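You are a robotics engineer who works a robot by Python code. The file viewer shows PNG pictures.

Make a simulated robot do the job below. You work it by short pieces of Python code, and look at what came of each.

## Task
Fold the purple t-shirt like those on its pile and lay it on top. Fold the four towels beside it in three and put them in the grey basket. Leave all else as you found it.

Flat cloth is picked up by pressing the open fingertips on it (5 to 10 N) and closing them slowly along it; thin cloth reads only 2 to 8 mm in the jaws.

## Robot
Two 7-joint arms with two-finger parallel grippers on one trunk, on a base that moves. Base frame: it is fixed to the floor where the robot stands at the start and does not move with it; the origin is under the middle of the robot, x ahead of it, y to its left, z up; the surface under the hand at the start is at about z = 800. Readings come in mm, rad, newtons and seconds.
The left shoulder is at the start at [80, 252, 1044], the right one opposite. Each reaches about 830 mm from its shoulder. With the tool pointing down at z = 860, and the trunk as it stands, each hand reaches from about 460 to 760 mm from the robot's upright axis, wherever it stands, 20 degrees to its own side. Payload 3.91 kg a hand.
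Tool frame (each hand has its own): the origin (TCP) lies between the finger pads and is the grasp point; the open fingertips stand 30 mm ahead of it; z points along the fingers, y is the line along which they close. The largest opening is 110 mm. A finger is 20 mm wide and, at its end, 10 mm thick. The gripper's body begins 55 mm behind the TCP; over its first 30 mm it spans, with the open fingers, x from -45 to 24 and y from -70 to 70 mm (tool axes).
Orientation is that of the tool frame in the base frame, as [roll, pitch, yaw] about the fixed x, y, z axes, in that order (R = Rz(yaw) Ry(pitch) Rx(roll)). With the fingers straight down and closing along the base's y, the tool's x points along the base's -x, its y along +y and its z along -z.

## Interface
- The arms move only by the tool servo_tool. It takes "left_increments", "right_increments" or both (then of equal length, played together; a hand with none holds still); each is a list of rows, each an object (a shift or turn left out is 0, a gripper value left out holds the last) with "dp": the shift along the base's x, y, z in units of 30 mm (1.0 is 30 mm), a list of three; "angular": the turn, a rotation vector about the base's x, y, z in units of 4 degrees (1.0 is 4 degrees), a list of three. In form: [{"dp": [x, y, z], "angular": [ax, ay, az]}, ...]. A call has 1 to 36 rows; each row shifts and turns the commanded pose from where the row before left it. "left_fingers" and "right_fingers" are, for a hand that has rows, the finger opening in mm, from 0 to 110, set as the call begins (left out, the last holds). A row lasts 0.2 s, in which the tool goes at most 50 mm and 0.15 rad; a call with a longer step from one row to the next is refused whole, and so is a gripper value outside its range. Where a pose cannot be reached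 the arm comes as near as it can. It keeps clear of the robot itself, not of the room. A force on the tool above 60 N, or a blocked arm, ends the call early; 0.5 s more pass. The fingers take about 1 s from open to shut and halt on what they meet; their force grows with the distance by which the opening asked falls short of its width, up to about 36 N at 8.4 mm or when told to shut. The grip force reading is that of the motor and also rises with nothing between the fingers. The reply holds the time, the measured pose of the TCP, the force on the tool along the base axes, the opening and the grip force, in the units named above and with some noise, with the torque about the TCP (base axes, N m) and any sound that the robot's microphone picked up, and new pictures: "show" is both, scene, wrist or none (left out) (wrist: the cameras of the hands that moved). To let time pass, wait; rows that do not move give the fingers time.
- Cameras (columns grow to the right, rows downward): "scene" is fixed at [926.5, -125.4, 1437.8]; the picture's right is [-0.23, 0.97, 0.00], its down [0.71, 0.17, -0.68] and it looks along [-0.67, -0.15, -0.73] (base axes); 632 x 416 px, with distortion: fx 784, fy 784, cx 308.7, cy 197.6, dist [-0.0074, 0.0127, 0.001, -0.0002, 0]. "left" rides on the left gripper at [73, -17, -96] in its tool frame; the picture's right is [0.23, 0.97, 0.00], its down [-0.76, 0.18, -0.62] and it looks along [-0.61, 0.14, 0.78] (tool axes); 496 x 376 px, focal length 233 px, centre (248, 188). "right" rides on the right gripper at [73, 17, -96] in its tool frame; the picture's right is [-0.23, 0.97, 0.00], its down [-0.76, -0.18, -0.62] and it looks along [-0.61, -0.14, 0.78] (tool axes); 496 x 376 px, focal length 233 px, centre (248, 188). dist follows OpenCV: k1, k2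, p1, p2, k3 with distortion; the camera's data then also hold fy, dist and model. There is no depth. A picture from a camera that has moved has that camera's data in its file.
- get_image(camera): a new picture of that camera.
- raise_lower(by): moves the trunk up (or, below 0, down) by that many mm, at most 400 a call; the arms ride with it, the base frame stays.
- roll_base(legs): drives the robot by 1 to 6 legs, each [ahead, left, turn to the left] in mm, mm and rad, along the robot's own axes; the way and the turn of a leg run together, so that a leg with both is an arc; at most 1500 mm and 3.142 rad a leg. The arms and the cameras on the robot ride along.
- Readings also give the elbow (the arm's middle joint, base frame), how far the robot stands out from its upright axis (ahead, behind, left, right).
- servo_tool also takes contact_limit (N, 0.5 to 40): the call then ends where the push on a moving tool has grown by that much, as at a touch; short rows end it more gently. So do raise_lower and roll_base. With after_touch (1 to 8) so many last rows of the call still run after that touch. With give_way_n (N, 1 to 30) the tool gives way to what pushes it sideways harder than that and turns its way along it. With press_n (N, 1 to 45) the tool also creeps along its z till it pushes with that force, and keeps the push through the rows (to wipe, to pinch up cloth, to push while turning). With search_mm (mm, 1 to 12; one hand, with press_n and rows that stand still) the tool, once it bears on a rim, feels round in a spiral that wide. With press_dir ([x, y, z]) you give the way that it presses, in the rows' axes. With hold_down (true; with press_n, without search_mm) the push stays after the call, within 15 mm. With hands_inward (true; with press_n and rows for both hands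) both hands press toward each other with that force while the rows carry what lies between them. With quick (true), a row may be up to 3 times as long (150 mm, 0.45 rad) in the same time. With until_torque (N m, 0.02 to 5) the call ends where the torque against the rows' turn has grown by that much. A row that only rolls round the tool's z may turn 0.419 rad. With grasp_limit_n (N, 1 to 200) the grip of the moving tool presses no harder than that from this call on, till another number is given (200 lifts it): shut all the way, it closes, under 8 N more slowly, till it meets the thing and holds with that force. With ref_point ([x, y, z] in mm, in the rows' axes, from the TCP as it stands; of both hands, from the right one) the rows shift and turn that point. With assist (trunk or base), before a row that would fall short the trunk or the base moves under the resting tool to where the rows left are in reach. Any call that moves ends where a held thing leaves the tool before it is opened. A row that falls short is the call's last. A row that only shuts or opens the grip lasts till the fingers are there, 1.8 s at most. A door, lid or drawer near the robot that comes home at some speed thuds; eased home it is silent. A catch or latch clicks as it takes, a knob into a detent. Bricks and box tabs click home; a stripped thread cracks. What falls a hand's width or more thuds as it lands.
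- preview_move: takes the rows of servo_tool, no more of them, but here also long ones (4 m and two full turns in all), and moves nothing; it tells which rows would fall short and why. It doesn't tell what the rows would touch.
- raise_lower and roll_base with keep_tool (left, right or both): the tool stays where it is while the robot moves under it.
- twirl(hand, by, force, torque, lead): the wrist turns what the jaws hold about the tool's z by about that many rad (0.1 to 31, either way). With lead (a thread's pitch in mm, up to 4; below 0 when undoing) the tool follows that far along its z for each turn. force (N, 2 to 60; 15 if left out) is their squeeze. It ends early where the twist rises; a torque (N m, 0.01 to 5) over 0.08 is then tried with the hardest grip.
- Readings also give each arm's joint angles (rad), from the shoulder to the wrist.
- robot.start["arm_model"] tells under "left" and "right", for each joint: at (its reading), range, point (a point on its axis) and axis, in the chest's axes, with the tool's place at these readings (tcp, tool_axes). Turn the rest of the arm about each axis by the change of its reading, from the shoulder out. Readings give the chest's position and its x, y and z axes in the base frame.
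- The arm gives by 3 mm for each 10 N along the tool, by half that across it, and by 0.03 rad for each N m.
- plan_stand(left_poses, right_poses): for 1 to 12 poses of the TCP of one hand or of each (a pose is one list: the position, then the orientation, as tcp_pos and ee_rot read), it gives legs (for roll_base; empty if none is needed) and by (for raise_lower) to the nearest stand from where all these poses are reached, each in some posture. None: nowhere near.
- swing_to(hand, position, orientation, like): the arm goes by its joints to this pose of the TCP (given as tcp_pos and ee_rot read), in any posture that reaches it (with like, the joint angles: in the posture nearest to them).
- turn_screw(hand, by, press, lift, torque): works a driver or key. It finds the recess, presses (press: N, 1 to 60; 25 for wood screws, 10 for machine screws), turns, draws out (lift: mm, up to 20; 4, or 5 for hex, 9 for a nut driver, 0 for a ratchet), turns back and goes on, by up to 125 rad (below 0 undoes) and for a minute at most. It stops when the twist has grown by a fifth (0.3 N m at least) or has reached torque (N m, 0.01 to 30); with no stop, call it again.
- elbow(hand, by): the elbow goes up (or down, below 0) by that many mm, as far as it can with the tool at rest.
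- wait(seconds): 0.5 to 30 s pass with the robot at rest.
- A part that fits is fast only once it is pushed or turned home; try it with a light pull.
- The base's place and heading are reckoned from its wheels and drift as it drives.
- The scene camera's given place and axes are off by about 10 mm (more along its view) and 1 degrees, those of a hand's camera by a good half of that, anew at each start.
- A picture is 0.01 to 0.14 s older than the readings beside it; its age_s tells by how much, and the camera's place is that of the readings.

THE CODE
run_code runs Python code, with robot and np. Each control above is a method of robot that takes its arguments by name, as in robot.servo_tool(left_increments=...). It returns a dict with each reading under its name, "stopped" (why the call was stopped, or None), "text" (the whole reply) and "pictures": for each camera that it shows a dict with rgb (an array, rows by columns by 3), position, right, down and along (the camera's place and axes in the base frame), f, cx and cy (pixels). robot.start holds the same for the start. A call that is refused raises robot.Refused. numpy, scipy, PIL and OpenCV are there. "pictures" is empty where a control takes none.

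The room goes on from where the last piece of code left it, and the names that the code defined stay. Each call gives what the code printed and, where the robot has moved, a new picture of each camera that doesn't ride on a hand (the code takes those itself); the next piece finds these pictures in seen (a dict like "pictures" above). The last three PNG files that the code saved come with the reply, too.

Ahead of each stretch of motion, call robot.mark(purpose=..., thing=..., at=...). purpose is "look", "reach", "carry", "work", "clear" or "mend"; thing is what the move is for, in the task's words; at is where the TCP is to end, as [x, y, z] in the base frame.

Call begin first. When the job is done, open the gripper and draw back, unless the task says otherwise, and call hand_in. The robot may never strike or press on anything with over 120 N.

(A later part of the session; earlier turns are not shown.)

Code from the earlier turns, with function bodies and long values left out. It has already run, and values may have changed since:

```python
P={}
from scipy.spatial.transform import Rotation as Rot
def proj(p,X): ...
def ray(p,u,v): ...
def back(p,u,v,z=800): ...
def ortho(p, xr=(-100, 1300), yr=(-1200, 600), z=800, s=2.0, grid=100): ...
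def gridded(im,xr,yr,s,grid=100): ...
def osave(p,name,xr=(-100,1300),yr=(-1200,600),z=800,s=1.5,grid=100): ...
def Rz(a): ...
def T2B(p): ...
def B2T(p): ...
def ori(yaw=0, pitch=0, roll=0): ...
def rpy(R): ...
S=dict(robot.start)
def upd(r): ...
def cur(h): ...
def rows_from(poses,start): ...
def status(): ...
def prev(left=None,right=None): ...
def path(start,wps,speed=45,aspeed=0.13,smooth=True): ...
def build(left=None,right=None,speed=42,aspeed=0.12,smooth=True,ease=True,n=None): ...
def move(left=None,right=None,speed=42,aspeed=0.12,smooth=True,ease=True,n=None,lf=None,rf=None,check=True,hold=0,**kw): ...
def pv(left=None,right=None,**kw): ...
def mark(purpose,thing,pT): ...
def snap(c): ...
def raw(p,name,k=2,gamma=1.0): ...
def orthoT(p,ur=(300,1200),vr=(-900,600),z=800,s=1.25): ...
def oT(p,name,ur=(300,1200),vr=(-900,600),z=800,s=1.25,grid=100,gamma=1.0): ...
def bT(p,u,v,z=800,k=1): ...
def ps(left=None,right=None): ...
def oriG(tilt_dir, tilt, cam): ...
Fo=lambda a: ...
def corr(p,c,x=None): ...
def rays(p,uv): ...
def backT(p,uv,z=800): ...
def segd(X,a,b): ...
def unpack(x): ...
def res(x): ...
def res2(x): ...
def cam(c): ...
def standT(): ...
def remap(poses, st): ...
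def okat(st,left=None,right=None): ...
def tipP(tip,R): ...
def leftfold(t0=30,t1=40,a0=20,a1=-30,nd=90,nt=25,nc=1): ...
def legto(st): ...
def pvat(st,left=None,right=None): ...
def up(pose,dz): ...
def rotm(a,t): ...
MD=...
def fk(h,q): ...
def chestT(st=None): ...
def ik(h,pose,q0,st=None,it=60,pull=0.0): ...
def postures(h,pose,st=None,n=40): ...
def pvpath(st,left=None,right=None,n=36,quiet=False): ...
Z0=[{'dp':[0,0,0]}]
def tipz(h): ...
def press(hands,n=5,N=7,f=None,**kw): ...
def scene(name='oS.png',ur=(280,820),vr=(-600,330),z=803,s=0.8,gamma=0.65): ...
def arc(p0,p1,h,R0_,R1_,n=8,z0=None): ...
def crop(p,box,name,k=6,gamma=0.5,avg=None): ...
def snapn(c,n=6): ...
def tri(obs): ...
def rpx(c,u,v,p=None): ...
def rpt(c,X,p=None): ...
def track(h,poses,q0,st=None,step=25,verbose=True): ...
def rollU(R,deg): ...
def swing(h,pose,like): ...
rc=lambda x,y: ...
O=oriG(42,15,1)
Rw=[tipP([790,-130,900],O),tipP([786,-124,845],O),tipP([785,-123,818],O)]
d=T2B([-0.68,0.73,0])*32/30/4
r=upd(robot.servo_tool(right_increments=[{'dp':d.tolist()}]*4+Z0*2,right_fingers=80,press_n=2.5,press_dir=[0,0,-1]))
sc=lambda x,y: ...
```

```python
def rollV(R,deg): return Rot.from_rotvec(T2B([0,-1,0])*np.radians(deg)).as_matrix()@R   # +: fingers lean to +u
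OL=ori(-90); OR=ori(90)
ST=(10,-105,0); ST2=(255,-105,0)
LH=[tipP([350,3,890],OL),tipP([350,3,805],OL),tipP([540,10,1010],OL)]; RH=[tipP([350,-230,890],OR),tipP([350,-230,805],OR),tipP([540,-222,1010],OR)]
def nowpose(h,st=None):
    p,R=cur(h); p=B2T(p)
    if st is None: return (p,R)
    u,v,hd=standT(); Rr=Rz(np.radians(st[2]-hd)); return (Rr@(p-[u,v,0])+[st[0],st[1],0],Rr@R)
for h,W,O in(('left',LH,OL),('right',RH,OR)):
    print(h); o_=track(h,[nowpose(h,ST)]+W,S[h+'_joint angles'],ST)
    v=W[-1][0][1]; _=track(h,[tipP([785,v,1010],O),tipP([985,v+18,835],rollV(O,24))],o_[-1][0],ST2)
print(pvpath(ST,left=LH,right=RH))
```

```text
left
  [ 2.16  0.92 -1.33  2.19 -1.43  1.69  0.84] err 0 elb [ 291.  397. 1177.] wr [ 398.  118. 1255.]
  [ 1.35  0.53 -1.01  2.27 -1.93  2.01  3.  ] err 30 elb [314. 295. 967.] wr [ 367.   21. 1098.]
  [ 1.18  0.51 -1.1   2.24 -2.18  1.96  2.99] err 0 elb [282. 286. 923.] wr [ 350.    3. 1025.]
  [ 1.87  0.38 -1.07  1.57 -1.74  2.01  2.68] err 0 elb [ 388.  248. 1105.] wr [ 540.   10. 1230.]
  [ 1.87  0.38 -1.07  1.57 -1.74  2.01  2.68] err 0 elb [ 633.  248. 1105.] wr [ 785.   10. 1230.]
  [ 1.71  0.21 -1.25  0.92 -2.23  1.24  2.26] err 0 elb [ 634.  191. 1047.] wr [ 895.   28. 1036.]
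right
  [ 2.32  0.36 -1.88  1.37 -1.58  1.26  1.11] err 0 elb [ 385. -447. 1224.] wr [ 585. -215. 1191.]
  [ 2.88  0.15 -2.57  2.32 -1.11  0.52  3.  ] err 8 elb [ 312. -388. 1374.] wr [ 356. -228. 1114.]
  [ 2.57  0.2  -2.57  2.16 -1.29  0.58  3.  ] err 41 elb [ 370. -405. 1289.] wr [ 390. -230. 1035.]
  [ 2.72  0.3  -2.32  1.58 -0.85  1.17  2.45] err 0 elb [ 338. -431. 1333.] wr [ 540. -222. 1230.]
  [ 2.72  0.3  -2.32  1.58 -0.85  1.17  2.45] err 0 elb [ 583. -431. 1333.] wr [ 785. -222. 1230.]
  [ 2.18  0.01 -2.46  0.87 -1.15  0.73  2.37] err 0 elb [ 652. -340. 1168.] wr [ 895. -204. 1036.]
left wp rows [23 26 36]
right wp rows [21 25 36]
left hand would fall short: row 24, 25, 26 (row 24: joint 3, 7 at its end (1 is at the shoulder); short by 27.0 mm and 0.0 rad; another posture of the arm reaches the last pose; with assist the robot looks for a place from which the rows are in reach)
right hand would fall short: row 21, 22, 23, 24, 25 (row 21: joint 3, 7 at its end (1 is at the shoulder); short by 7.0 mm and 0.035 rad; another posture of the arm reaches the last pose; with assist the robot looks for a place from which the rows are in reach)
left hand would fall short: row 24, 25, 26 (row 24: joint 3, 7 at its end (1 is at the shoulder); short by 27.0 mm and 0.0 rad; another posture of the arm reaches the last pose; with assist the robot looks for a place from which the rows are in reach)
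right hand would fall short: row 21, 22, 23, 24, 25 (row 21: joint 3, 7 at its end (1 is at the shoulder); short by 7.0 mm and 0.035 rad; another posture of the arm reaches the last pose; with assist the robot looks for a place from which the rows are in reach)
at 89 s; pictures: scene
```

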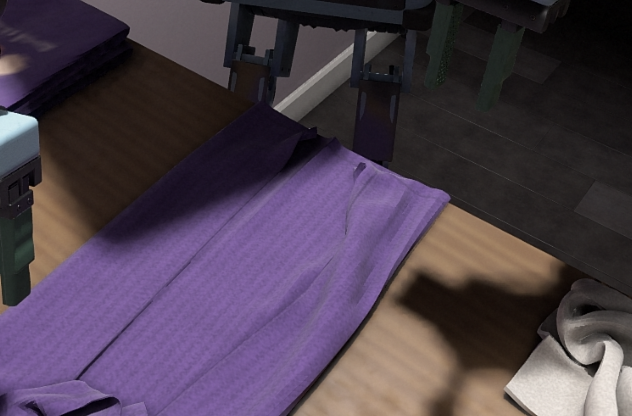

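```python
OL=oriG(-90,10,1); OR=oriG(90,10,1)
LH=[tipP([350,3,890],OL),tipP([350,3,805],OL),tipP([540,10,1010],OL)]; RH=[tipP([350,-230,890],OR),tipP([350,-230,805],OR),tipP([540,-222,1010],OR)]
for h,W,O in(('left',LH,OL),('right',RH,OR)):
    print(h); o_=track(h,[nowpose(h,ST)]+W,S[h+'_joint angles'],ST)
    v=W[-1][0][1]; _=track(h,[tipP([785,v,1010],O),tipP([985,v+18,835],rollV(O,24))],o_[-1][0],ST2)
_=pvpath(ST,left=LH,right=RH)
```

```text
left
  [ 2.16  0.92 -1.33  2.19 -1.43  1.69  0.84] err 0 elb [ 291.  397. 1177.] wr [ 398.  118. 1255.]
  [ 1.86  0.73 -1.52  2.36 -1.72  1.44  0.04] err 0 elb [ 334.  349. 1097.] wr [ 350.   41. 1107.]
  [ 1.7   0.73 -1.65  2.28 -1.96  1.33  0.  ] err 0 elb [ 324.  347. 1052.] wr [ 350.   41. 1022.]
  [ 2.08  0.55 -1.39  1.61 -1.43  1.62 -0.49] err 0 elb [ 369.  297. 1163.] wr [ 540.   48. 1227.]
  [ 2.08  0.56 -1.39  1.62 -1.43  1.62 -0.5 ] err 0 elb [ 612.  301. 1163.] wr [ 785.   53. 1227.]
  [ 1.82  0.33 -1.51  0.96 -1.85  1.01 -0.94] err 0 elb [ 634.  227. 1075.] wr [ 897.   71. 1033.]
right
  [ 2.32  0.36 -1.88  1.37 -1.58  1.26  1.11] err 0 elb [ 385. -447. 1224.] wr [ 585. -215. 1191.]
  [ 2.26  0.76 -1.95  2.39 -1.62  1.12  0.04] err 0 elb [ 331. -565. 1191.] wr [ 350. -268. 1107.]
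  [ 2.08  0.71 -2.08  2.31 -1.89  1.03  0.09] err 0 elb [ 344. -553. 1141.] wr [ 350. -268. 1022.]
  [ 2.37  0.56 -1.8   1.63 -1.2   1.37 -0.55] err 0 elb [ 357. -509. 1235.] wr [ 540. -260. 1227.]
  [ 2.37  0.58 -1.8   1.63 -1.2   1.37 -0.56] err 0 elb [ 600. -512. 1234.] wr [ 785. -265. 1227.]
  [ 1.98  0.25 -1.89  0.94 -1.56  0.84 -0.85] err 0 elb [ 648. -409. 1117.] wr [ 897. -247. 1033.]
left wp rows [19 23 36]
right wp rows [21 25 36]
every row is in reach
at 89 s; pictures: scene
```

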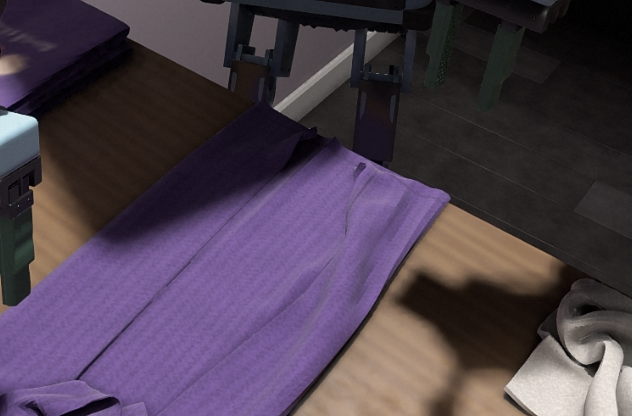

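```python
mark('reach','t-shirt, hem corners',LH[1][0])
upd(robot.roll_base(legs=[legto(ST)])); print(standT())
move([tipP([350,3,865],OL)],[tipP([350,-230,865],OR)],lf=28,rf=28); status()
snapn('left',3); snapn('right',3); scene()
oT(cam('left'),'oL.png',ur=(260,500),vr=(-120,120),s=0.35,grid=25,z=806,gamma=0.6); oT(cam('right'),'oR.png',ur=(260,500),vr=(-350,-110),s=0.35,grid=25,z=806,gamma=0.6)
```

```text
(np.float64(9.739624594500313), np.float64(-109.17096552086642), np.float64(0.5243924152539885))
t 95.2 stopped None base [-34.5, -103.7, -0.403] trunk [-405.0, 109.0] out [400.0, 290.0, 520.0, 530.0]
left T [349.2   9.1 894.6] F [ 0.1 -0.1  0. ] w 28.1 g 0.1 q [1.81, 0.74, -1.566, 2.346, -1.792, 1.41, 0.023] elb [ 328.  350. 1085.]
right T [ 349.6 -234.1  895.1] F [-0.   0.1  0. ] w 27.9 g 0.0 q [2.218, 0.735, -2.004, 2.367, -1.702, 1.08, 0.054] elb [ 336. -560. 1180.]
at 95 s; pictures: scene, oS.png, oL.png, oR.png
```

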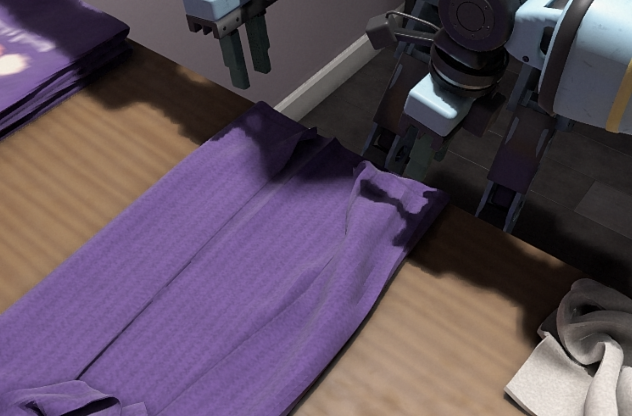

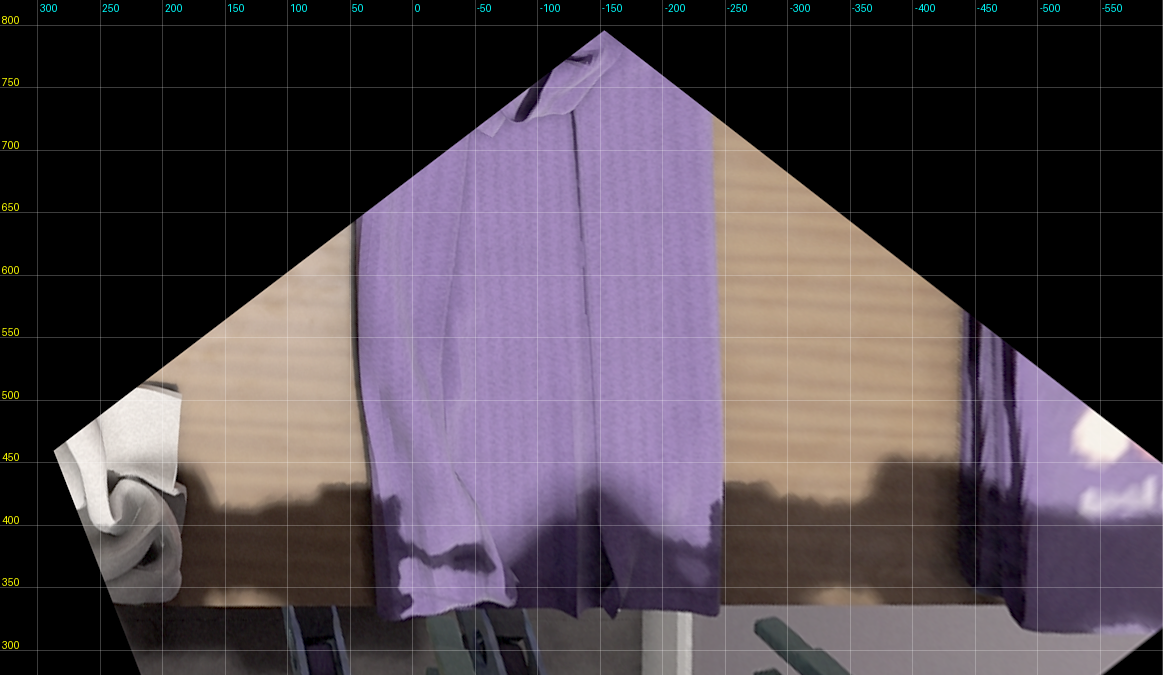

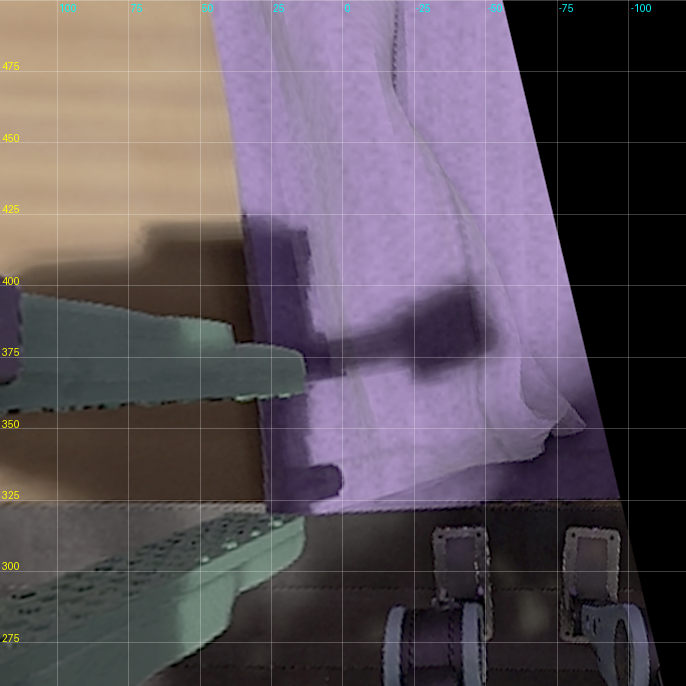

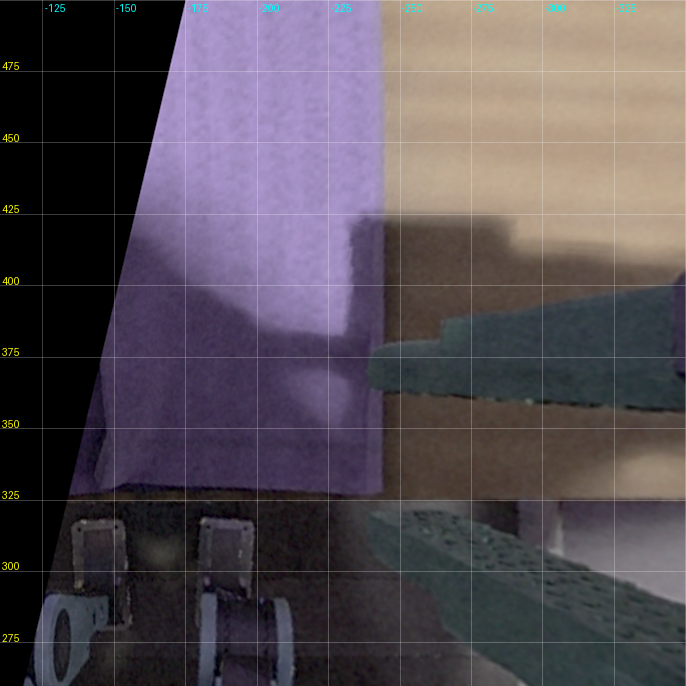

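```python
def pinch(hands,N=7,lim=30):
    for k in range(3):
        press(hands,n=4 if k==0 else 2,N=N)
        if all(S[h+'_contact_force'][2]>0.6*N for h in hands): break
    return press(hands,n=6,N=N,f=0,grasp_limit_n=lim)
mark('reach','t-shirt, hem corners',[346,7,835])
move([tipP([347,5,812],OL)],[tipP([349,-223,812],OR)],lf=31,rf=31,speed=20)
pinch(('left','right'))
mark('work','t-shirt, half fold',[985,20,860])
move([tipP([362,6,850],OL)],[tipP([364,-222,850],OR)],speed=16); status()
snapn('left',3); snapn('right',3); raw(P['left'],'left.png',gamma=0.6); raw(P['right'],'right.png',gamma=0.6)
```

```text
press None [('left', array([347.1,   5.5, 806. ]), array([1.1, 0.8, 7.8]), 31.2, 0.3), ('right', array([ 350. , -222.2,  807.8]), array([-0.2,  0.5,  4.7]), 30.9, 0.1)]
press None [('left', array([347.1,   5.2, 806.1]), array([0.4, 0.8, 8. ]), 2.1, 36.1), ('right', array([ 349.4, -223.1,  806.8]), array([-0.9,  0.4,  5.4]), 0.0, 28.1)]
t 101.2 stopped None base [-34.5, -103.7, -0.403] trunk [-405.0, 109.0] out [420.0, 290.0, 520.0, 520.0]
left T [362.7  11.5 876.5] F [-0.   0.1 -0.2] w 2.1 g 36.0 q [1.761, 0.747, -1.564, 2.29, -1.827, 1.391, -0.033] elb [ 323.  351. 1072.]
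right T [ 364.4 -227.2  877.5] F [-0.   0.3  0. ] w 0.0 g 27.8 q [2.168, 0.7, -2.004, 2.293, -1.723, 1.07, 0.033] elb [ 345. -550. 1167.]
at 101 s; pictures: scene, left.png, right.png
```

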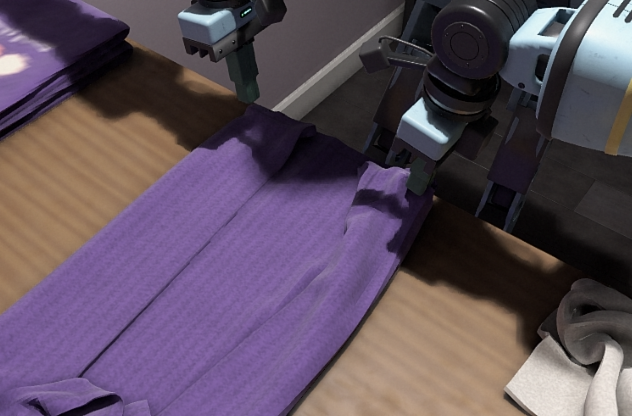

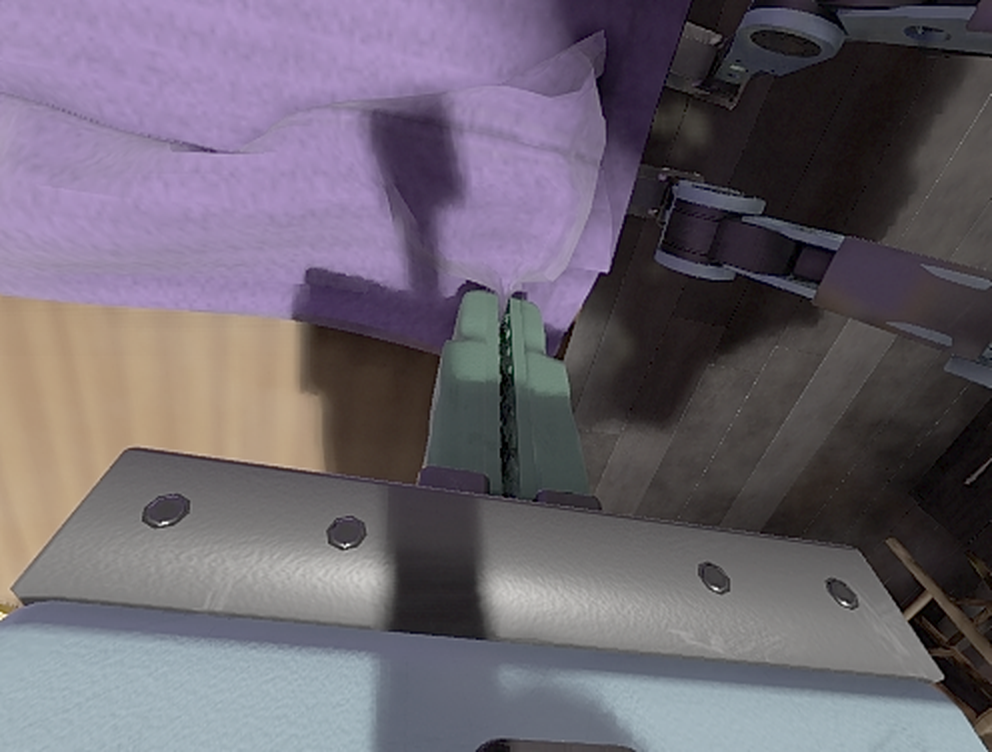

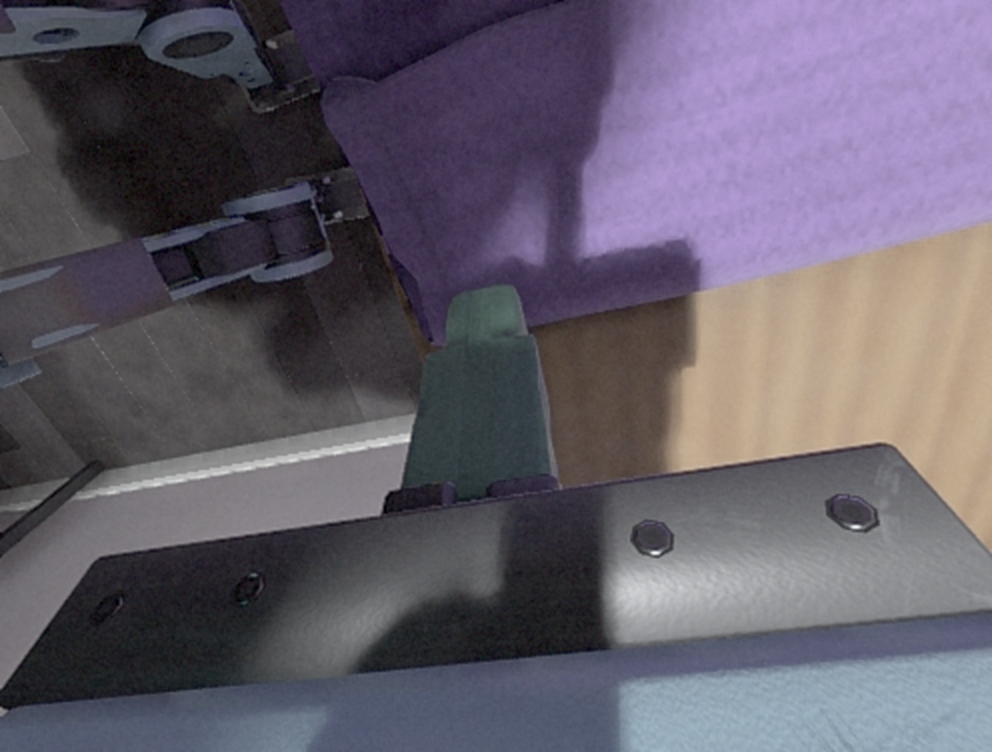

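```python
oT(cam('right'),'oR.png',ur=(260,500),vr=(-350,-110),s=0.35,grid=25,z=806,gamma=0.6)
mark('mend','t-shirt, right hem corner',[355,-226,835])
move(right=[tipP([356,-226,812],OR)],rf=44,speed=16,hold=1)
pinch(('right',),N=9)
move(right=[tipP([370,-224,850],OR)],speed=16); status()
snapn('right',3); raw(P['right'],'right.png',gamma=0.6); snapn('scene',3); crop(P['scene'],(200,60,480,260),'c1.png',k=4,gamma=0.6)
```

```text
press None [('right', array([ 356.4, -225.6,  806.9]), array([-0.7,  0.4,  8.5]), 43.5, 0.4)]
press None [('right', array([ 356.5, -225.7,  806.7]), array([0.5, 0.8, 6.9]), 6.9, 28.6)]
t 107.4 stopped None base [-34.5, -103.7, -0.403] trunk [-405.0, 110.0] out [420.0, 290.0, 520.0, 520.0]
left T [362.7  11.5 876.6] F [ 0.   0.  -0.3] w 2.1 g 35.8 q [1.763, 0.747, -1.562, 2.292, -1.826, 1.393, -0.033] elb [ 324.  351. 1072.]
right T [ 369.9 -230.2  877. ] F [-0.1  0.4 -0.2] w 6.9 g 29.0 q [2.166, 0.71, -1.998, 2.279, -1.71, 1.072, 0.0] elb [ 343. -553. 1166.]
at 108 s; pictures: scene, oR.png, right.png, c1.png
```

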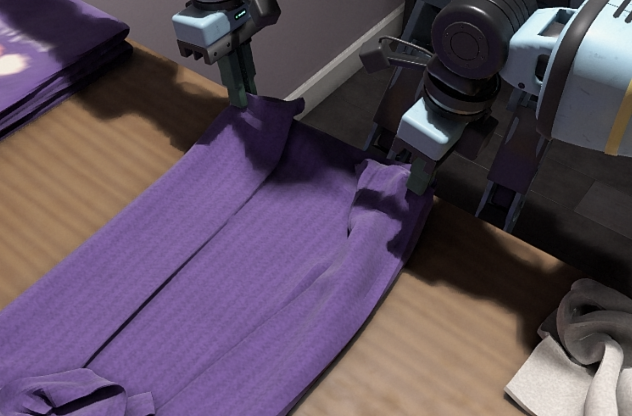

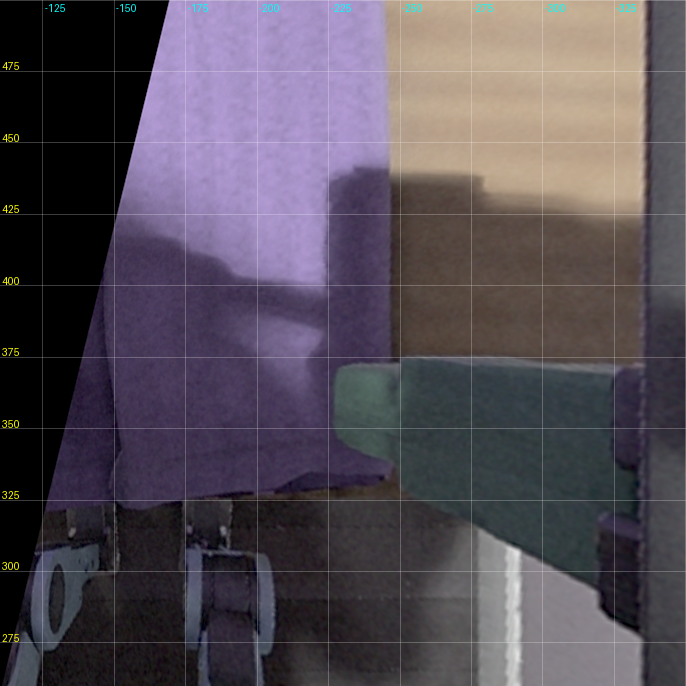

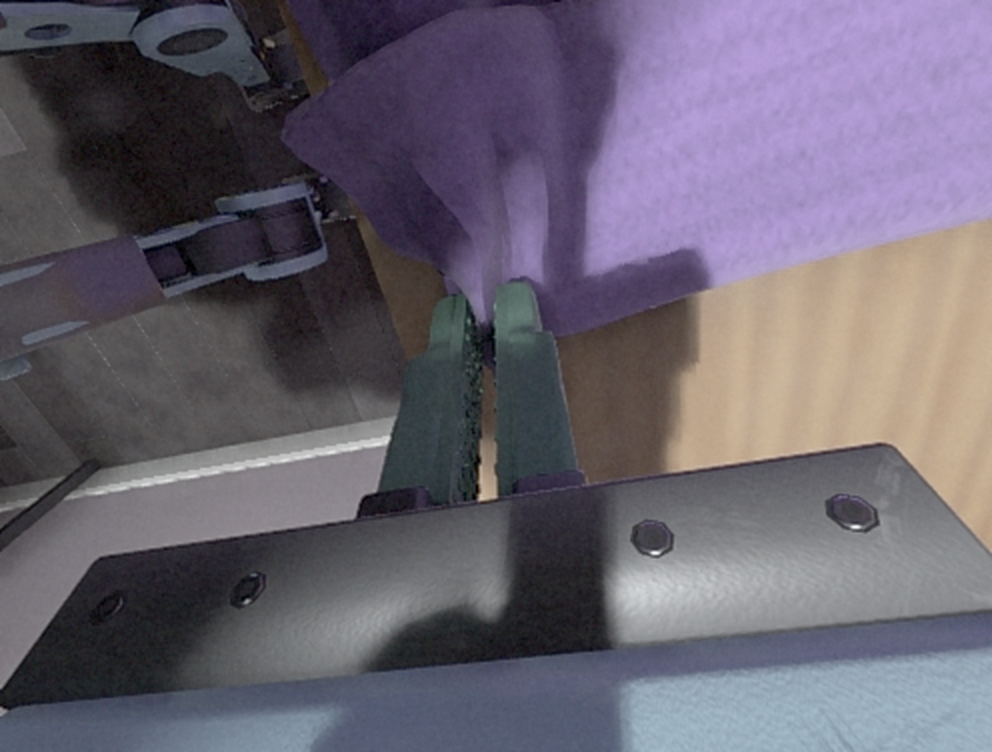

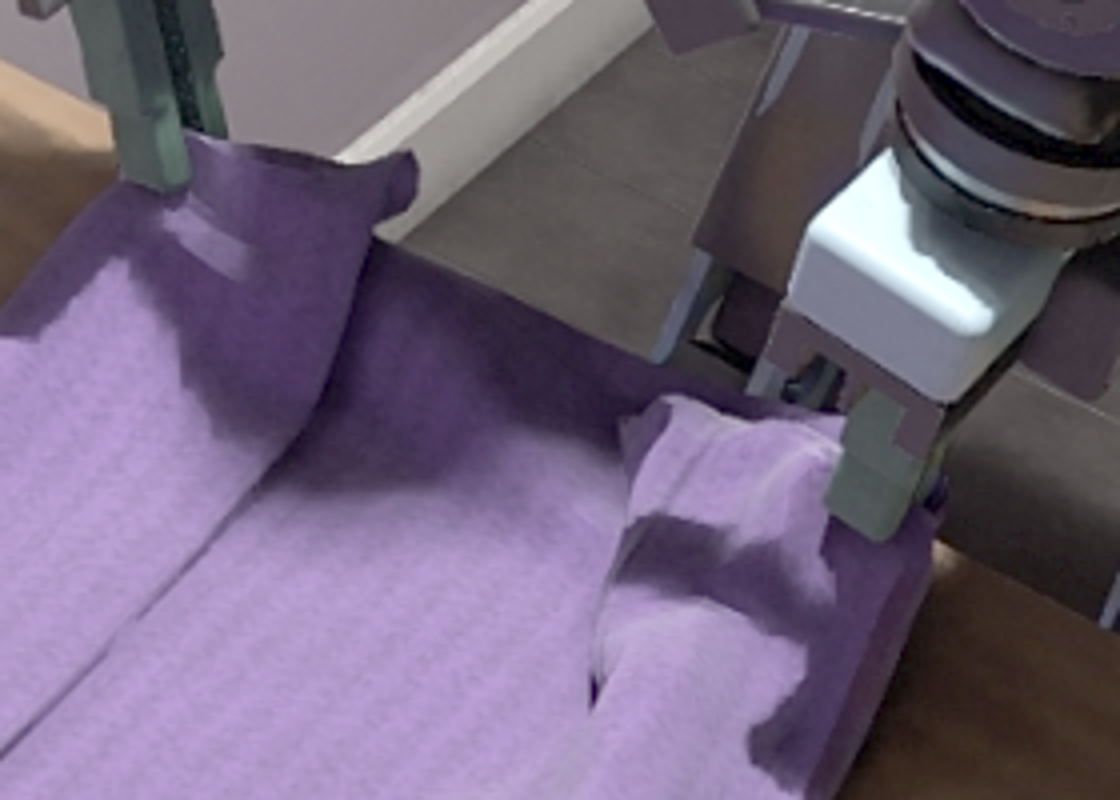

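```python
mark('work','t-shirt, half fold',[940,30,860])
move([tipP([455,20,925],OL),tipP([560,26,1003],OL)],[tipP([457,-224,925],OR),tipP([560,-220,1003],OR)],speed=35)
u,v,hd=standT()
r=upd(robot.roll_base(legs=[legto((254,v+6,0.5))])); print(r['stopped'],standT())
move([tipP([860,34,950],rollV(OL,12)),tipP([900,36,895],rollV(OL,17))],[tipP([865,-211,950],rollV(OR,12)),tipP([908,-209,895],rollV(OR,17))],speed=30); status()
snapn('left',3); snapn('right',3); raw(P['left'],'left.png',gamma=0.7); raw(P['right'],'right.png',gamma=0.7); scene()
```

```text
None (np.float64(254.00700208537958), np.float64(-100.66400991217255), np.float64(0.8681670923324828))
t 114.0 stopped None base [193.0, -193.6, -0.395] trunk [-404.0, 111.0] out [680.0, 290.0, 460.0, 450.0]
left T [892.1  41.4 922.7] F [ 0.1 -0.1 -0.1] w 2.1 g 36.1 q [1.883, 0.499, -1.45, 1.388, -1.82, 1.272, -0.716] elb [ 616.  289. 1099.]
right T [ 899.5 -214.3  922.8] F [-0.4  0.1 -0.2] w 6.7 g 27.1 q [2.14, 0.438, -1.869, 1.353, -1.55, 1.026, -0.646] elb [ 634. -463. 1166.]
at 115 s; pictures: scene, left.png, right.png, oS.png
```

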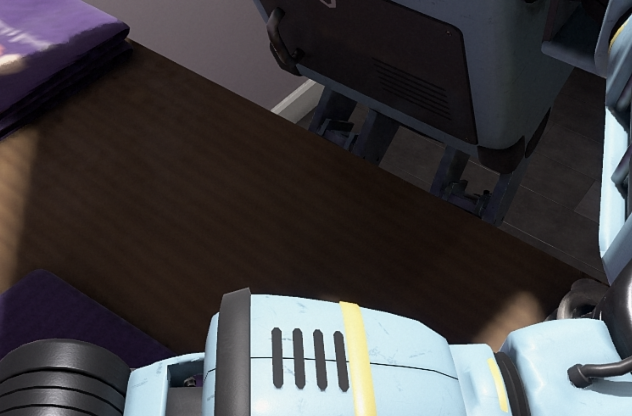

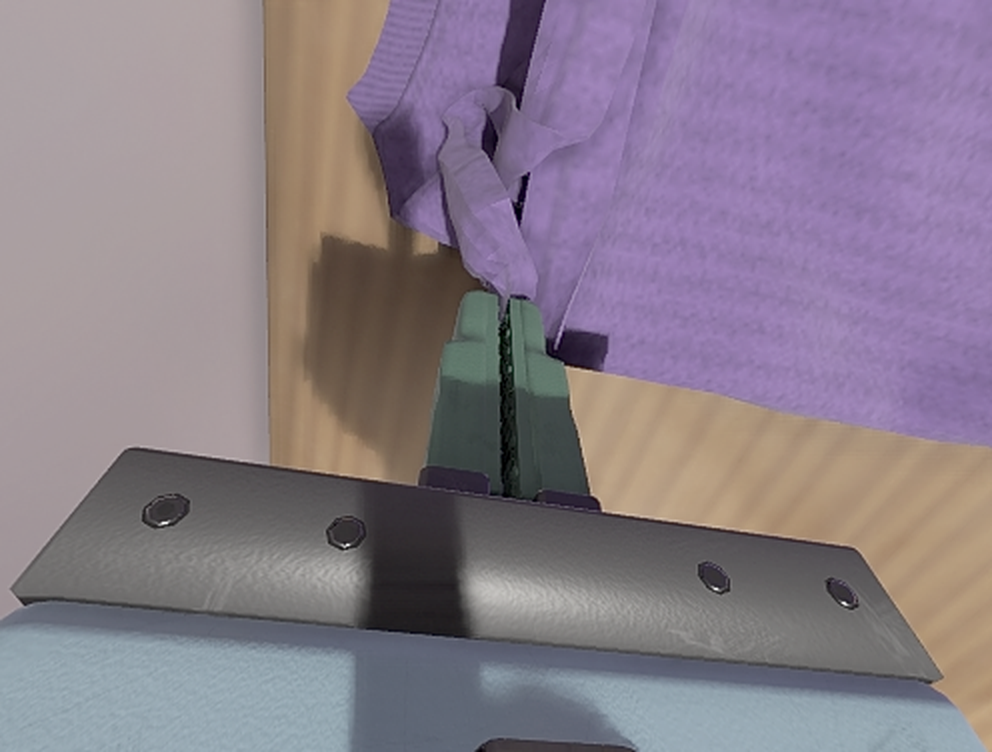

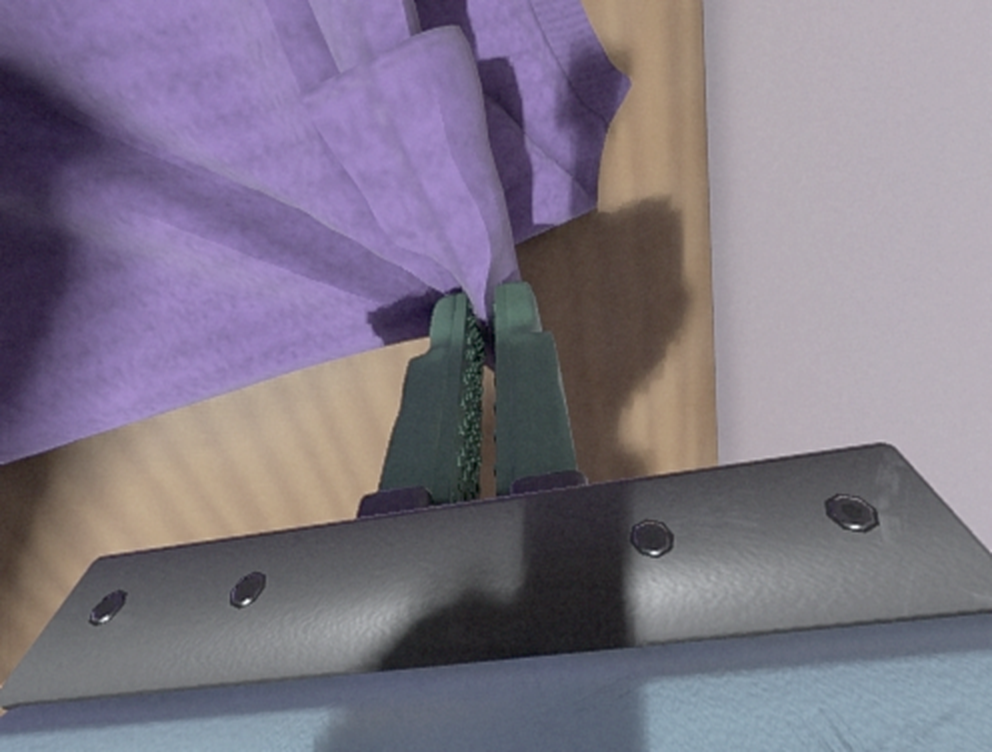

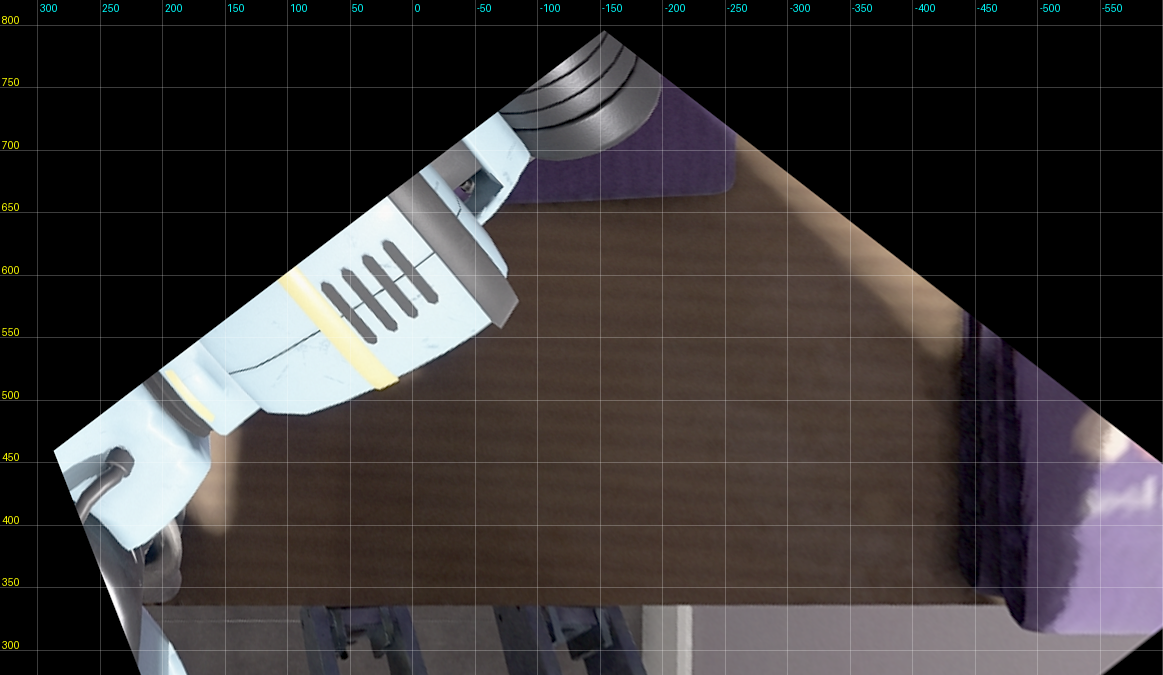

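```python
for c,pts in (('left',[(347,97),(392,215),(264,100),(270,400)]),('right',[(631,80),(597,210),(705,100),(716,400)])):
    print(c,[bT(cam(c),*p,z=804,k=2).round(0) for p in pts])
print(bT(cam('left'),990,443,z=818,k=2),bT(cam('right'),0,463,z=818,k=2))
print(tipz('left'),tipz('right'))
```

```text
left [array([1009.,  -15.,  804.]), array([980.,  32., 804.]), array([1053.,   -4.,  804.]), array([1048.,  169.,  804.])]
right [array([1014., -157.,  804.]), array([ 989., -208.,  804.]), array([1051., -173.,  804.]), array([1054., -347.,  804.])]
[690.06791567  52.12728704 818.        ] [ 701.64322583 -234.18467479  818.        ]
[900.68591099  36.24594814 894.41218164] [ 908.04410025 -209.0252433   894.54564315]
at 115 s; pictures: none, as the robot has not moved
```

```python
mark('work','t-shirt, half fold',[925,35,860])
move([tipP([925,33,862],rollV(OL,17)),tipP([938,30,832],rollV(OL,17))],[tipP([933,-207,862],rollV(OR,17)),tipP([946,-205,832],rollV(OR,17))],speed=18)
mark('clear','t-shirt, half fold',[780,60,1020])
move([tipP([941,30,832],rollV(OL,17))],[tipP([949,-205,832],rollV(OR,17))],n=2,lf=40,rf=44,hold=1)
move([tipP([945,32,890],rollV(OL,19)),tipP([830,45,1010],oriG(-50,15,1))],[tipP([953,-207,890],rollV(OR,19)),tipP([830,-225,1010],oriG(50,15,1))]); status()
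snapn('left',3); snapn('right',3); scene()
oT(cam('left'),'oL.png',ur=(580,1080),vr=(-330,170),s=0.55,grid=50,z=815,gamma=0.8); oT(cam('right'),'oR.png',ur=(580,1080),vr=(-330,170),s=0.55,grid=50,z=815,gamma=0.8)
```

```text
t 119.6 stopped None base [193.0, -193.6, -0.395] trunk [-404.0, 111.0] out [640.0, 290.0, 490.0, 490.0]
left T [ 824.6   52.  1039. ] F [0.4 0.3 0. ] w 40.0 g 0.2 q [2.018, 0.606, -1.316, 1.604, -1.607, 1.555, 0.108] elb [ 602.  321. 1146.]
right T [ 824.7 -231.3 1039.7] F [-0.2 -0.1 -0.2] w 43.7 g 0.1 q [2.372, 0.59, -1.819, 1.613, -1.325, 1.246, 0.124] elb [ 600. -510. 1234.]
at 120 s; pictures: scene, oS.png, oL.png, oR.png
```

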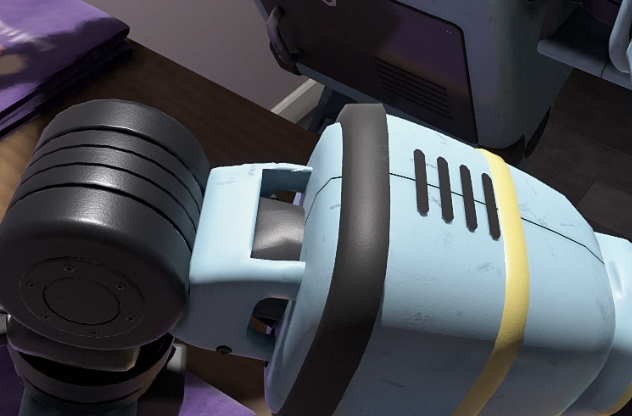

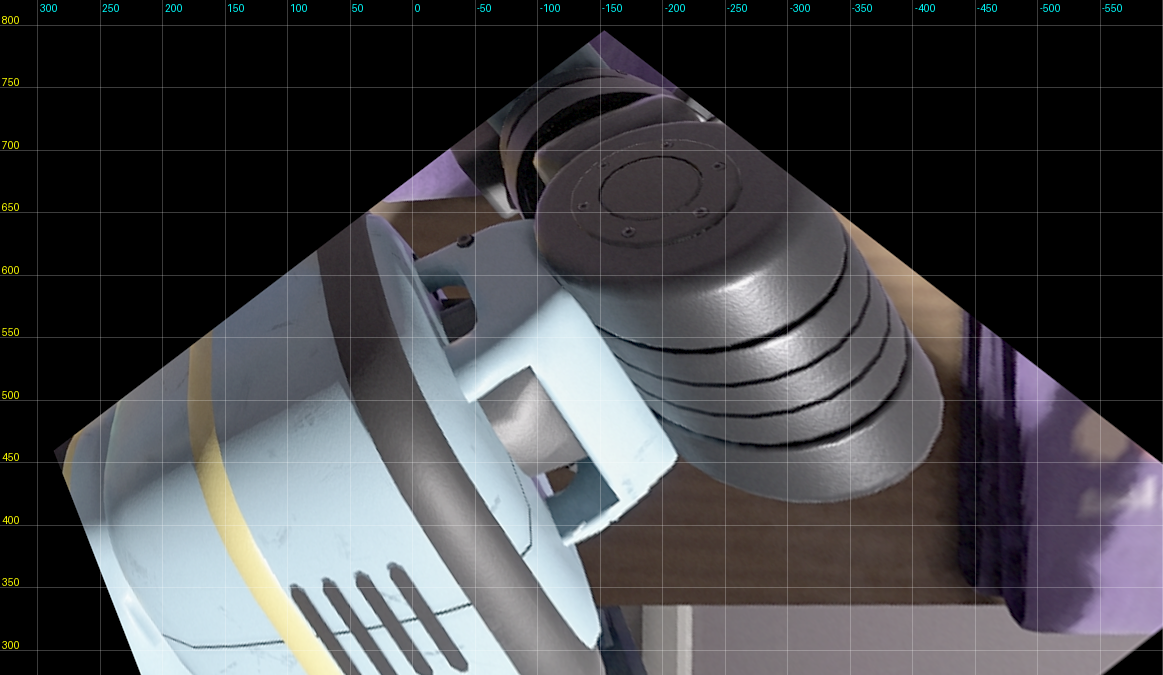

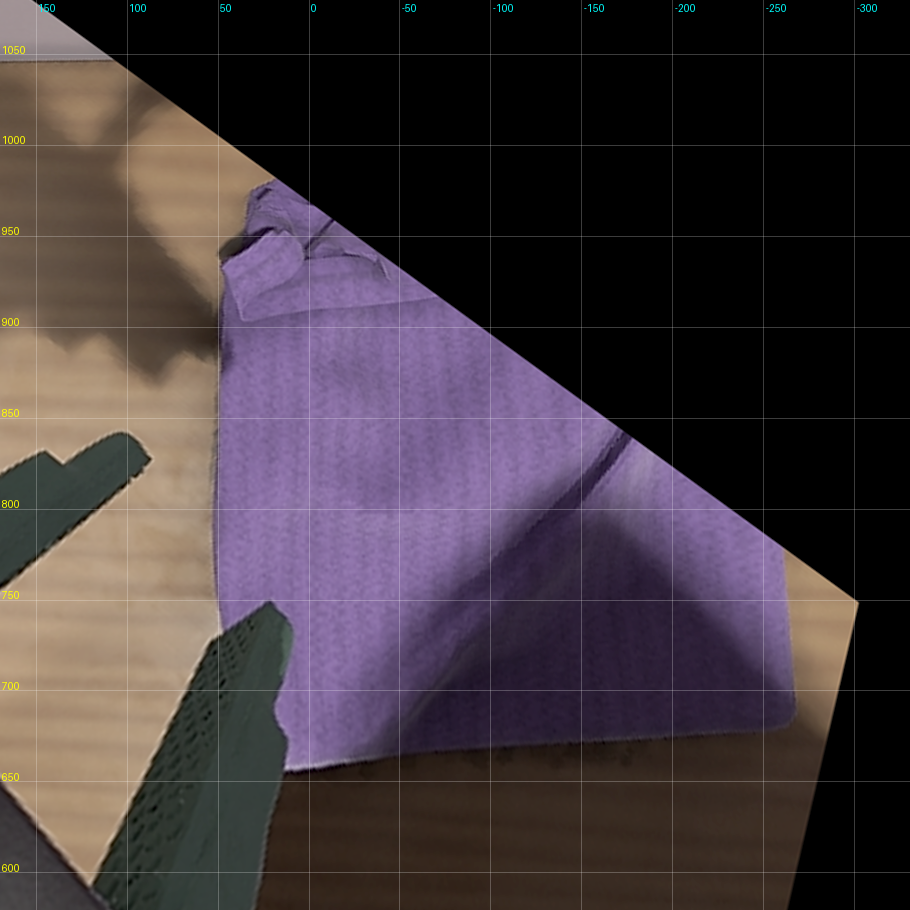

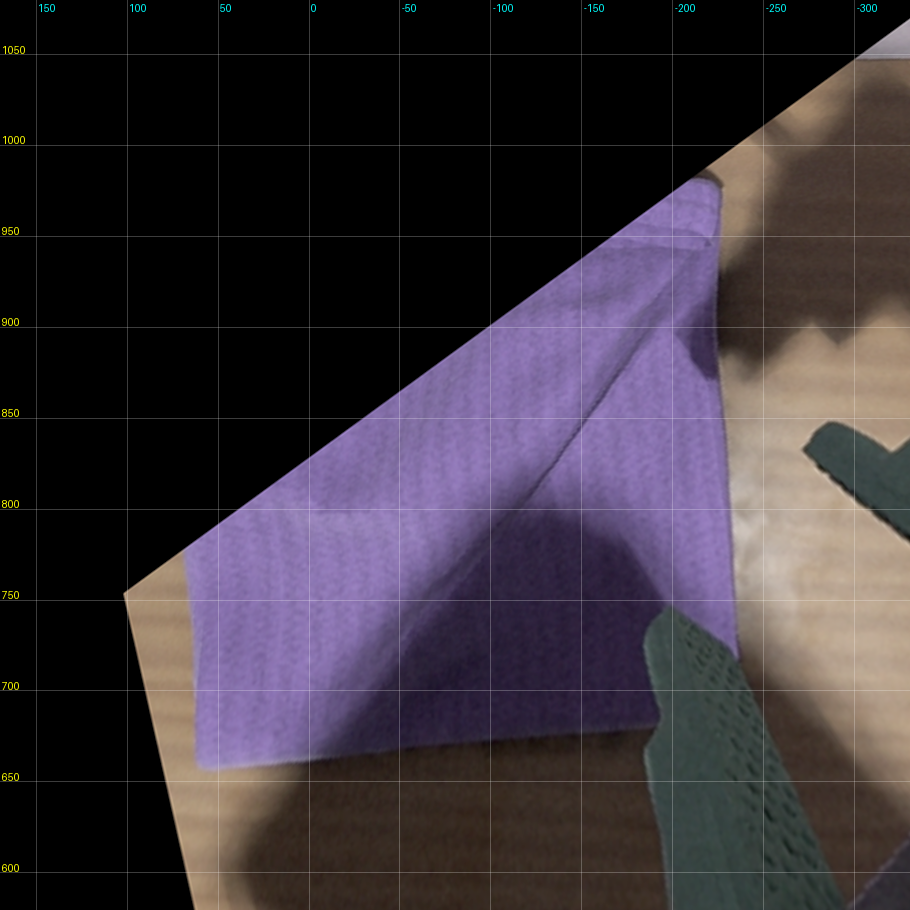

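```python
def rotz(R,deg): return Rz(np.radians(deg))@R
def pair(c,az,half,lean=0,tin=(10,10)):
    """c: middle of held edge (tips); az: azimuth from right hand to left hand; lean: fingers lean toward azimuth az-90 (forward when az=90)"""
    e=np.array([np.cos(np.radians(az)),np.sin(np.radians(az)),0]); c=np.asarray(c,float)
    Lo=rotz(rollV(oriG(-90,tin[0],1),lean),az-90); Ro=rotz(rollV(oriG(90,tin[1],1),lean),az-90)
    return tipP(c+half*e,Lo),tipP(c-half*e,Ro)
def pairs(L): 
    Q=[pair(*a) for a in L]; return [q[0] for q in Q],[q[1] for q in Q]
def score(st,Lw,Rw,qL,qR,verbose=False):
    res_=[]
    for h,W,q in(('left',Lw,qL),('right',Rw,qR)):
        o_=track(h,W,q,st,step=45,verbose=verbose); rg=MD[h]['rg']
        res_.append((round(max(x[1] for x in o_)*300),round(min(np.minimum(x[0]-rg[:,0],rg[:,1]-x[0]).min() for x in o_),2)))
    return res_
for st in [(254,-100,1),(200,-100,-10),(190,-60,-20),(160,-40,-25),(130,-80,-15)]:
  for uc in (560,620,680):
    for v0 in (0,60):
        Lw,Rw=pairs([([690,-95,815],93,108,0),([700,-95,1185],90,108,0),([uc+30,v0-30,1190],45,108,0),([uc,v0,1170],0,108,-15),([uc,v0-175,1000],0,108,-15),([uc,v0-350,835],0,108,-25)])
        print(st,uc,v0,score(st,Lw,Rw,[2.0,0.7,-1.7,2.0,-1.7,1.2,0],[2.1,0.7,-1.9,2.0,-1.7,1.1,0]))
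```

```text
(254, -100, 1) 560 0 [(226, np.float64(0.0)), (133, np.float64(0.0))]
(254, -100, 1) 560 60 [(144, np.float64(0.0)), (124, np.float64(0.0))]
(254, -100, 1) 620 0 [(220, np.float64(0.0)), (83, np.float64(0.0))]
(254, -100, 1) 620 60 [(127, np.float64(0.0)), (77, np.float64(0.0))]
(254, -100, 1) 680 0 [(206, np.float64(0.0)), (34, np.float64(0.0))]
(254, -100, 1) 680 60 [(137, np.float64(0.0)), (29, np.float64(0.0))]
(200, -100, -10) 560 0 [(113, np.float64(0.0)), (47, np.float64(0.0))]
(200, -100, -10) 560 60 [(50, np.float64(0.0)), (41, np.float64(0.0))]
(200, -100, -10) 620 0 [(120, np.float64(0.0)), (0, np.float64(0.0))]
(200, -100, -10) 620 60 [(120, np.float64(0.0)), (0, np.float64(0.0))]
(200, -100, -10) 680 0 [(204, np.float64(0.0)), (0, np.float64(0.04))]
(200, -100, -10) 680 60 [(161, np.float64(0.0)), (0, np.float64(0.0))]
(190, -60, -20) 560 0 [(123, np.float64(0.0)), (3, np.float64(0.0))]
(190, -60, -20) 560 60 [(19, np.float64(0.0)), (0, np.float64(0.0))]
(190, -60, -20) 620 0 [(139, np.float64(0.0)), (0, np.float64(0.04))]
(190, -60, -20) 620 60 [(46, np.float64(0.0)), (0, np.float64(0.0))]
(190, -60, -20) 680 0 [(142, np.float64(0.0)), (0, np.float64(0.14))]
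(190, -60, -20) 680 60 [(103, np.float64(0.0)), (0, np.float64(0.11))]
(160, -40, -25) 560 0 [(69, np.float64(0.0)), (28, np.float64(0.0))]
(160, -40, -25) 560 60 [(44, np.float64(0.0)), (28, np.float64(0.0))]
(160, -40, -25) 620 0 [(117, np.float64(0.0)), (28, np.float64(0.0))]
(160, -40, -25) 620 60 [(74, np.float64(0.0)), (28, np.float64(0.0))]
(160, -40, -25) 680 0 [(162, np.float64(0.0)), (28, np.float64(0.0))]
(160, -40, -25) 680 60 [(110, np.float64(0.0)), (28, np.float64(0.0))]
(130, -80, -15) 560 0 [(103, np.float64(0.0)), (0, np.float64(0.0))]
(130, -80, -15) 560 60 [(94, np.float64(0.0)), (0, np.float64(0.01))]
(130, -80, -15) 620 0 [(178, np.float64(0.0)), (0, np.float64(0.14))]
(130, -80, -15) 620 60 [(117, np.float64(0.0)), (0, np.float64(0.13))]
(130, -80, -15) 680 0 [(203, np.float64(0.0)), (0, np.float64(0.14))]
(130, -80, -15) 680 60 [(158, np.float64(0.0)), (0, np.float64(0.05))]
at 120 s; pictures: none, as the robot has not moved
```

```python
def plan2(c0,az,leanE=-20,tinE=(3,10),L=350):
    f=np.array([np.cos(np.radians(az-90)),np.sin(np.radians(az-90)),0]); c0=np.array([c0[0],c0[1],0.])
    return pairs([([690,-95,815],93,108,0),([700,-95,1185],90,108,0),((c0+[700,-95,0])/2+[0,0,1190],45+az/2,108,0),(c0+[0,0,1170],az,108,-10,tinE),(c0+f*L/2+[0,0,1000],az,108,-12,tinE),(c0+f*L+[0,0,835],az,108,leanE,tinE)])
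best=[]
for st in [(200,-100,-15),(190,-70,-22),(175,-60,-30),(190,-110,-25)]:
  for az in (-5,-20):
    for uc in (600,650,700):
      for v0 in (30,80):
        Lw,Rw=plan2((uc,v0),az); s=score(st,Lw,Rw,[2.0,0.7,-1.7,2.0,-1.7,1.2,0],[2.1,0.7,-1.9,2.0,-1.7,1.1,0])
        best.append((s[0][0]+s[1][0],-min(s[0][1],s[1][1]),st,az,uc,v0,s))
best.sort(key=lambda x:x[:2])
for b in best[:12]: print(b[2:6],[(a,float(c)) for a,c in b[6]])
b=best[0]; Lw,Rw=plan2((b[4],b[5]),b[3]); score(b[2],Lw,Rw,[2.0,0.7,-1.7,2.0,-1.7,1.2,0],[2.1,0.7,-1.9,2.0,-1.7,1.1,0],True)
```

```text
((190, -70, -22), -5, 600, 80) [(0, 0.0), (3, 0.0)]
((190, -110, -25), -5, 600, 30) [(0, 0.0), (5, 0.0)]
((200, -100, -15), -5, 600, 80) [(0, 0.0), (8, 0.0)]
((190, -70, -22), -5, 600, 30) [(9, 0.0), (0, 0.0)]
((175, -60, -30), -5, 600, 30) [(0, 0.0), (13, 0.0)]
((190, -70, -22), -20, 650, 30) [(0, 0.0), (16, 0.0)]
((175, -60, -30), -20, 600, 30) [(0, 0.0), (16, 0.0)]
((190, -70, -22), -5, 650, 80) [(0, 0.0), (17, 0.0)]
((200, -100, -15), -5, 650, 80) [(0, 0.0), (18, 0.0)]
((190, -110, -25), -5, 650, 30) [(0, 0.0), (20, 0.0)]
((175, -60, -30), -5, 600, 80) [(5, 0.0), (25, 0.0)]
((175, -60, -30), -5, 650, 30) [(17, 0.0), (13, 0.0)]
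  [ 1.92  1.11 -1.81  2.11 -1.77  1.14 -0.1 ] err 0 elb [ 609.  339. 1116.] wr [ 682.   51. 1032.]
  [ 2.55  0.96 -1.43  1.78 -1.08  1.87 -0.22] err 0 elb [ 610.  306. 1252.] wr [ 700.   51. 1402.]
  [ 2.59  0.98 -1.54  1.57 -1.04  2.01 -1.24] err 0 elb [ 605.  312. 1254.] wr [ 758.   91. 1407.]
  [ 2.79  0.9  -1.84  1.74 -1.08  2.01 -2.  ] err 0 elb [ 593.  300. 1294.] wr [ 716.   32. 1386.]
  [ 2.46  0.48 -1.92  1.71 -1.19  1.6  -1.71] err 0 elb [ 655.  152. 1260.] wr [ 700. -150. 1215.]
  [ 2.05 -0.21 -2.04  0.86 -1.28  1.58 -1.82] err 0 elb [ 603.  -70. 1134.] wr [ 682. -354. 1042.]
  [ 1.95  0.02 -1.82  1.2  -1.41  1.2  -0.87] err 0 elb [ 468. -432. 1110.] wr [ 698. -241. 1032.]
  [ 2.5  -0.1  -1.51  0.81 -1.07  1.79 -0.93] err 0 elb [ 446. -380. 1294.] wr [ 700. -241. 1402.]
  [ 2.75 -0.05 -1.52  1.44 -0.93  1.49  0.42] err 0 elb [ 400. -377. 1362.] wr [ 542. -106. 1407.]
  [ 2.97 -0.4  -1.46  1.34 -0.83  1.3   1.5 ] err 3 elb [ 371. -247. 1382.] wr [ 450.   52. 1383.]
  [ 2.82 -0.02 -1.85  2.17 -1.21  0.77  1.75] err 0 elb [ 387. -385. 1374.] wr [ 435. -127. 1212.]
  [ 2.52  0.36 -2.51  2.42 -2.29  0.45  2.06] err 0 elb [ 384. -532. 1269.] wr [ 417. -330. 1039.]
at 120 s; pictures: none, as the robot has not moved
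```

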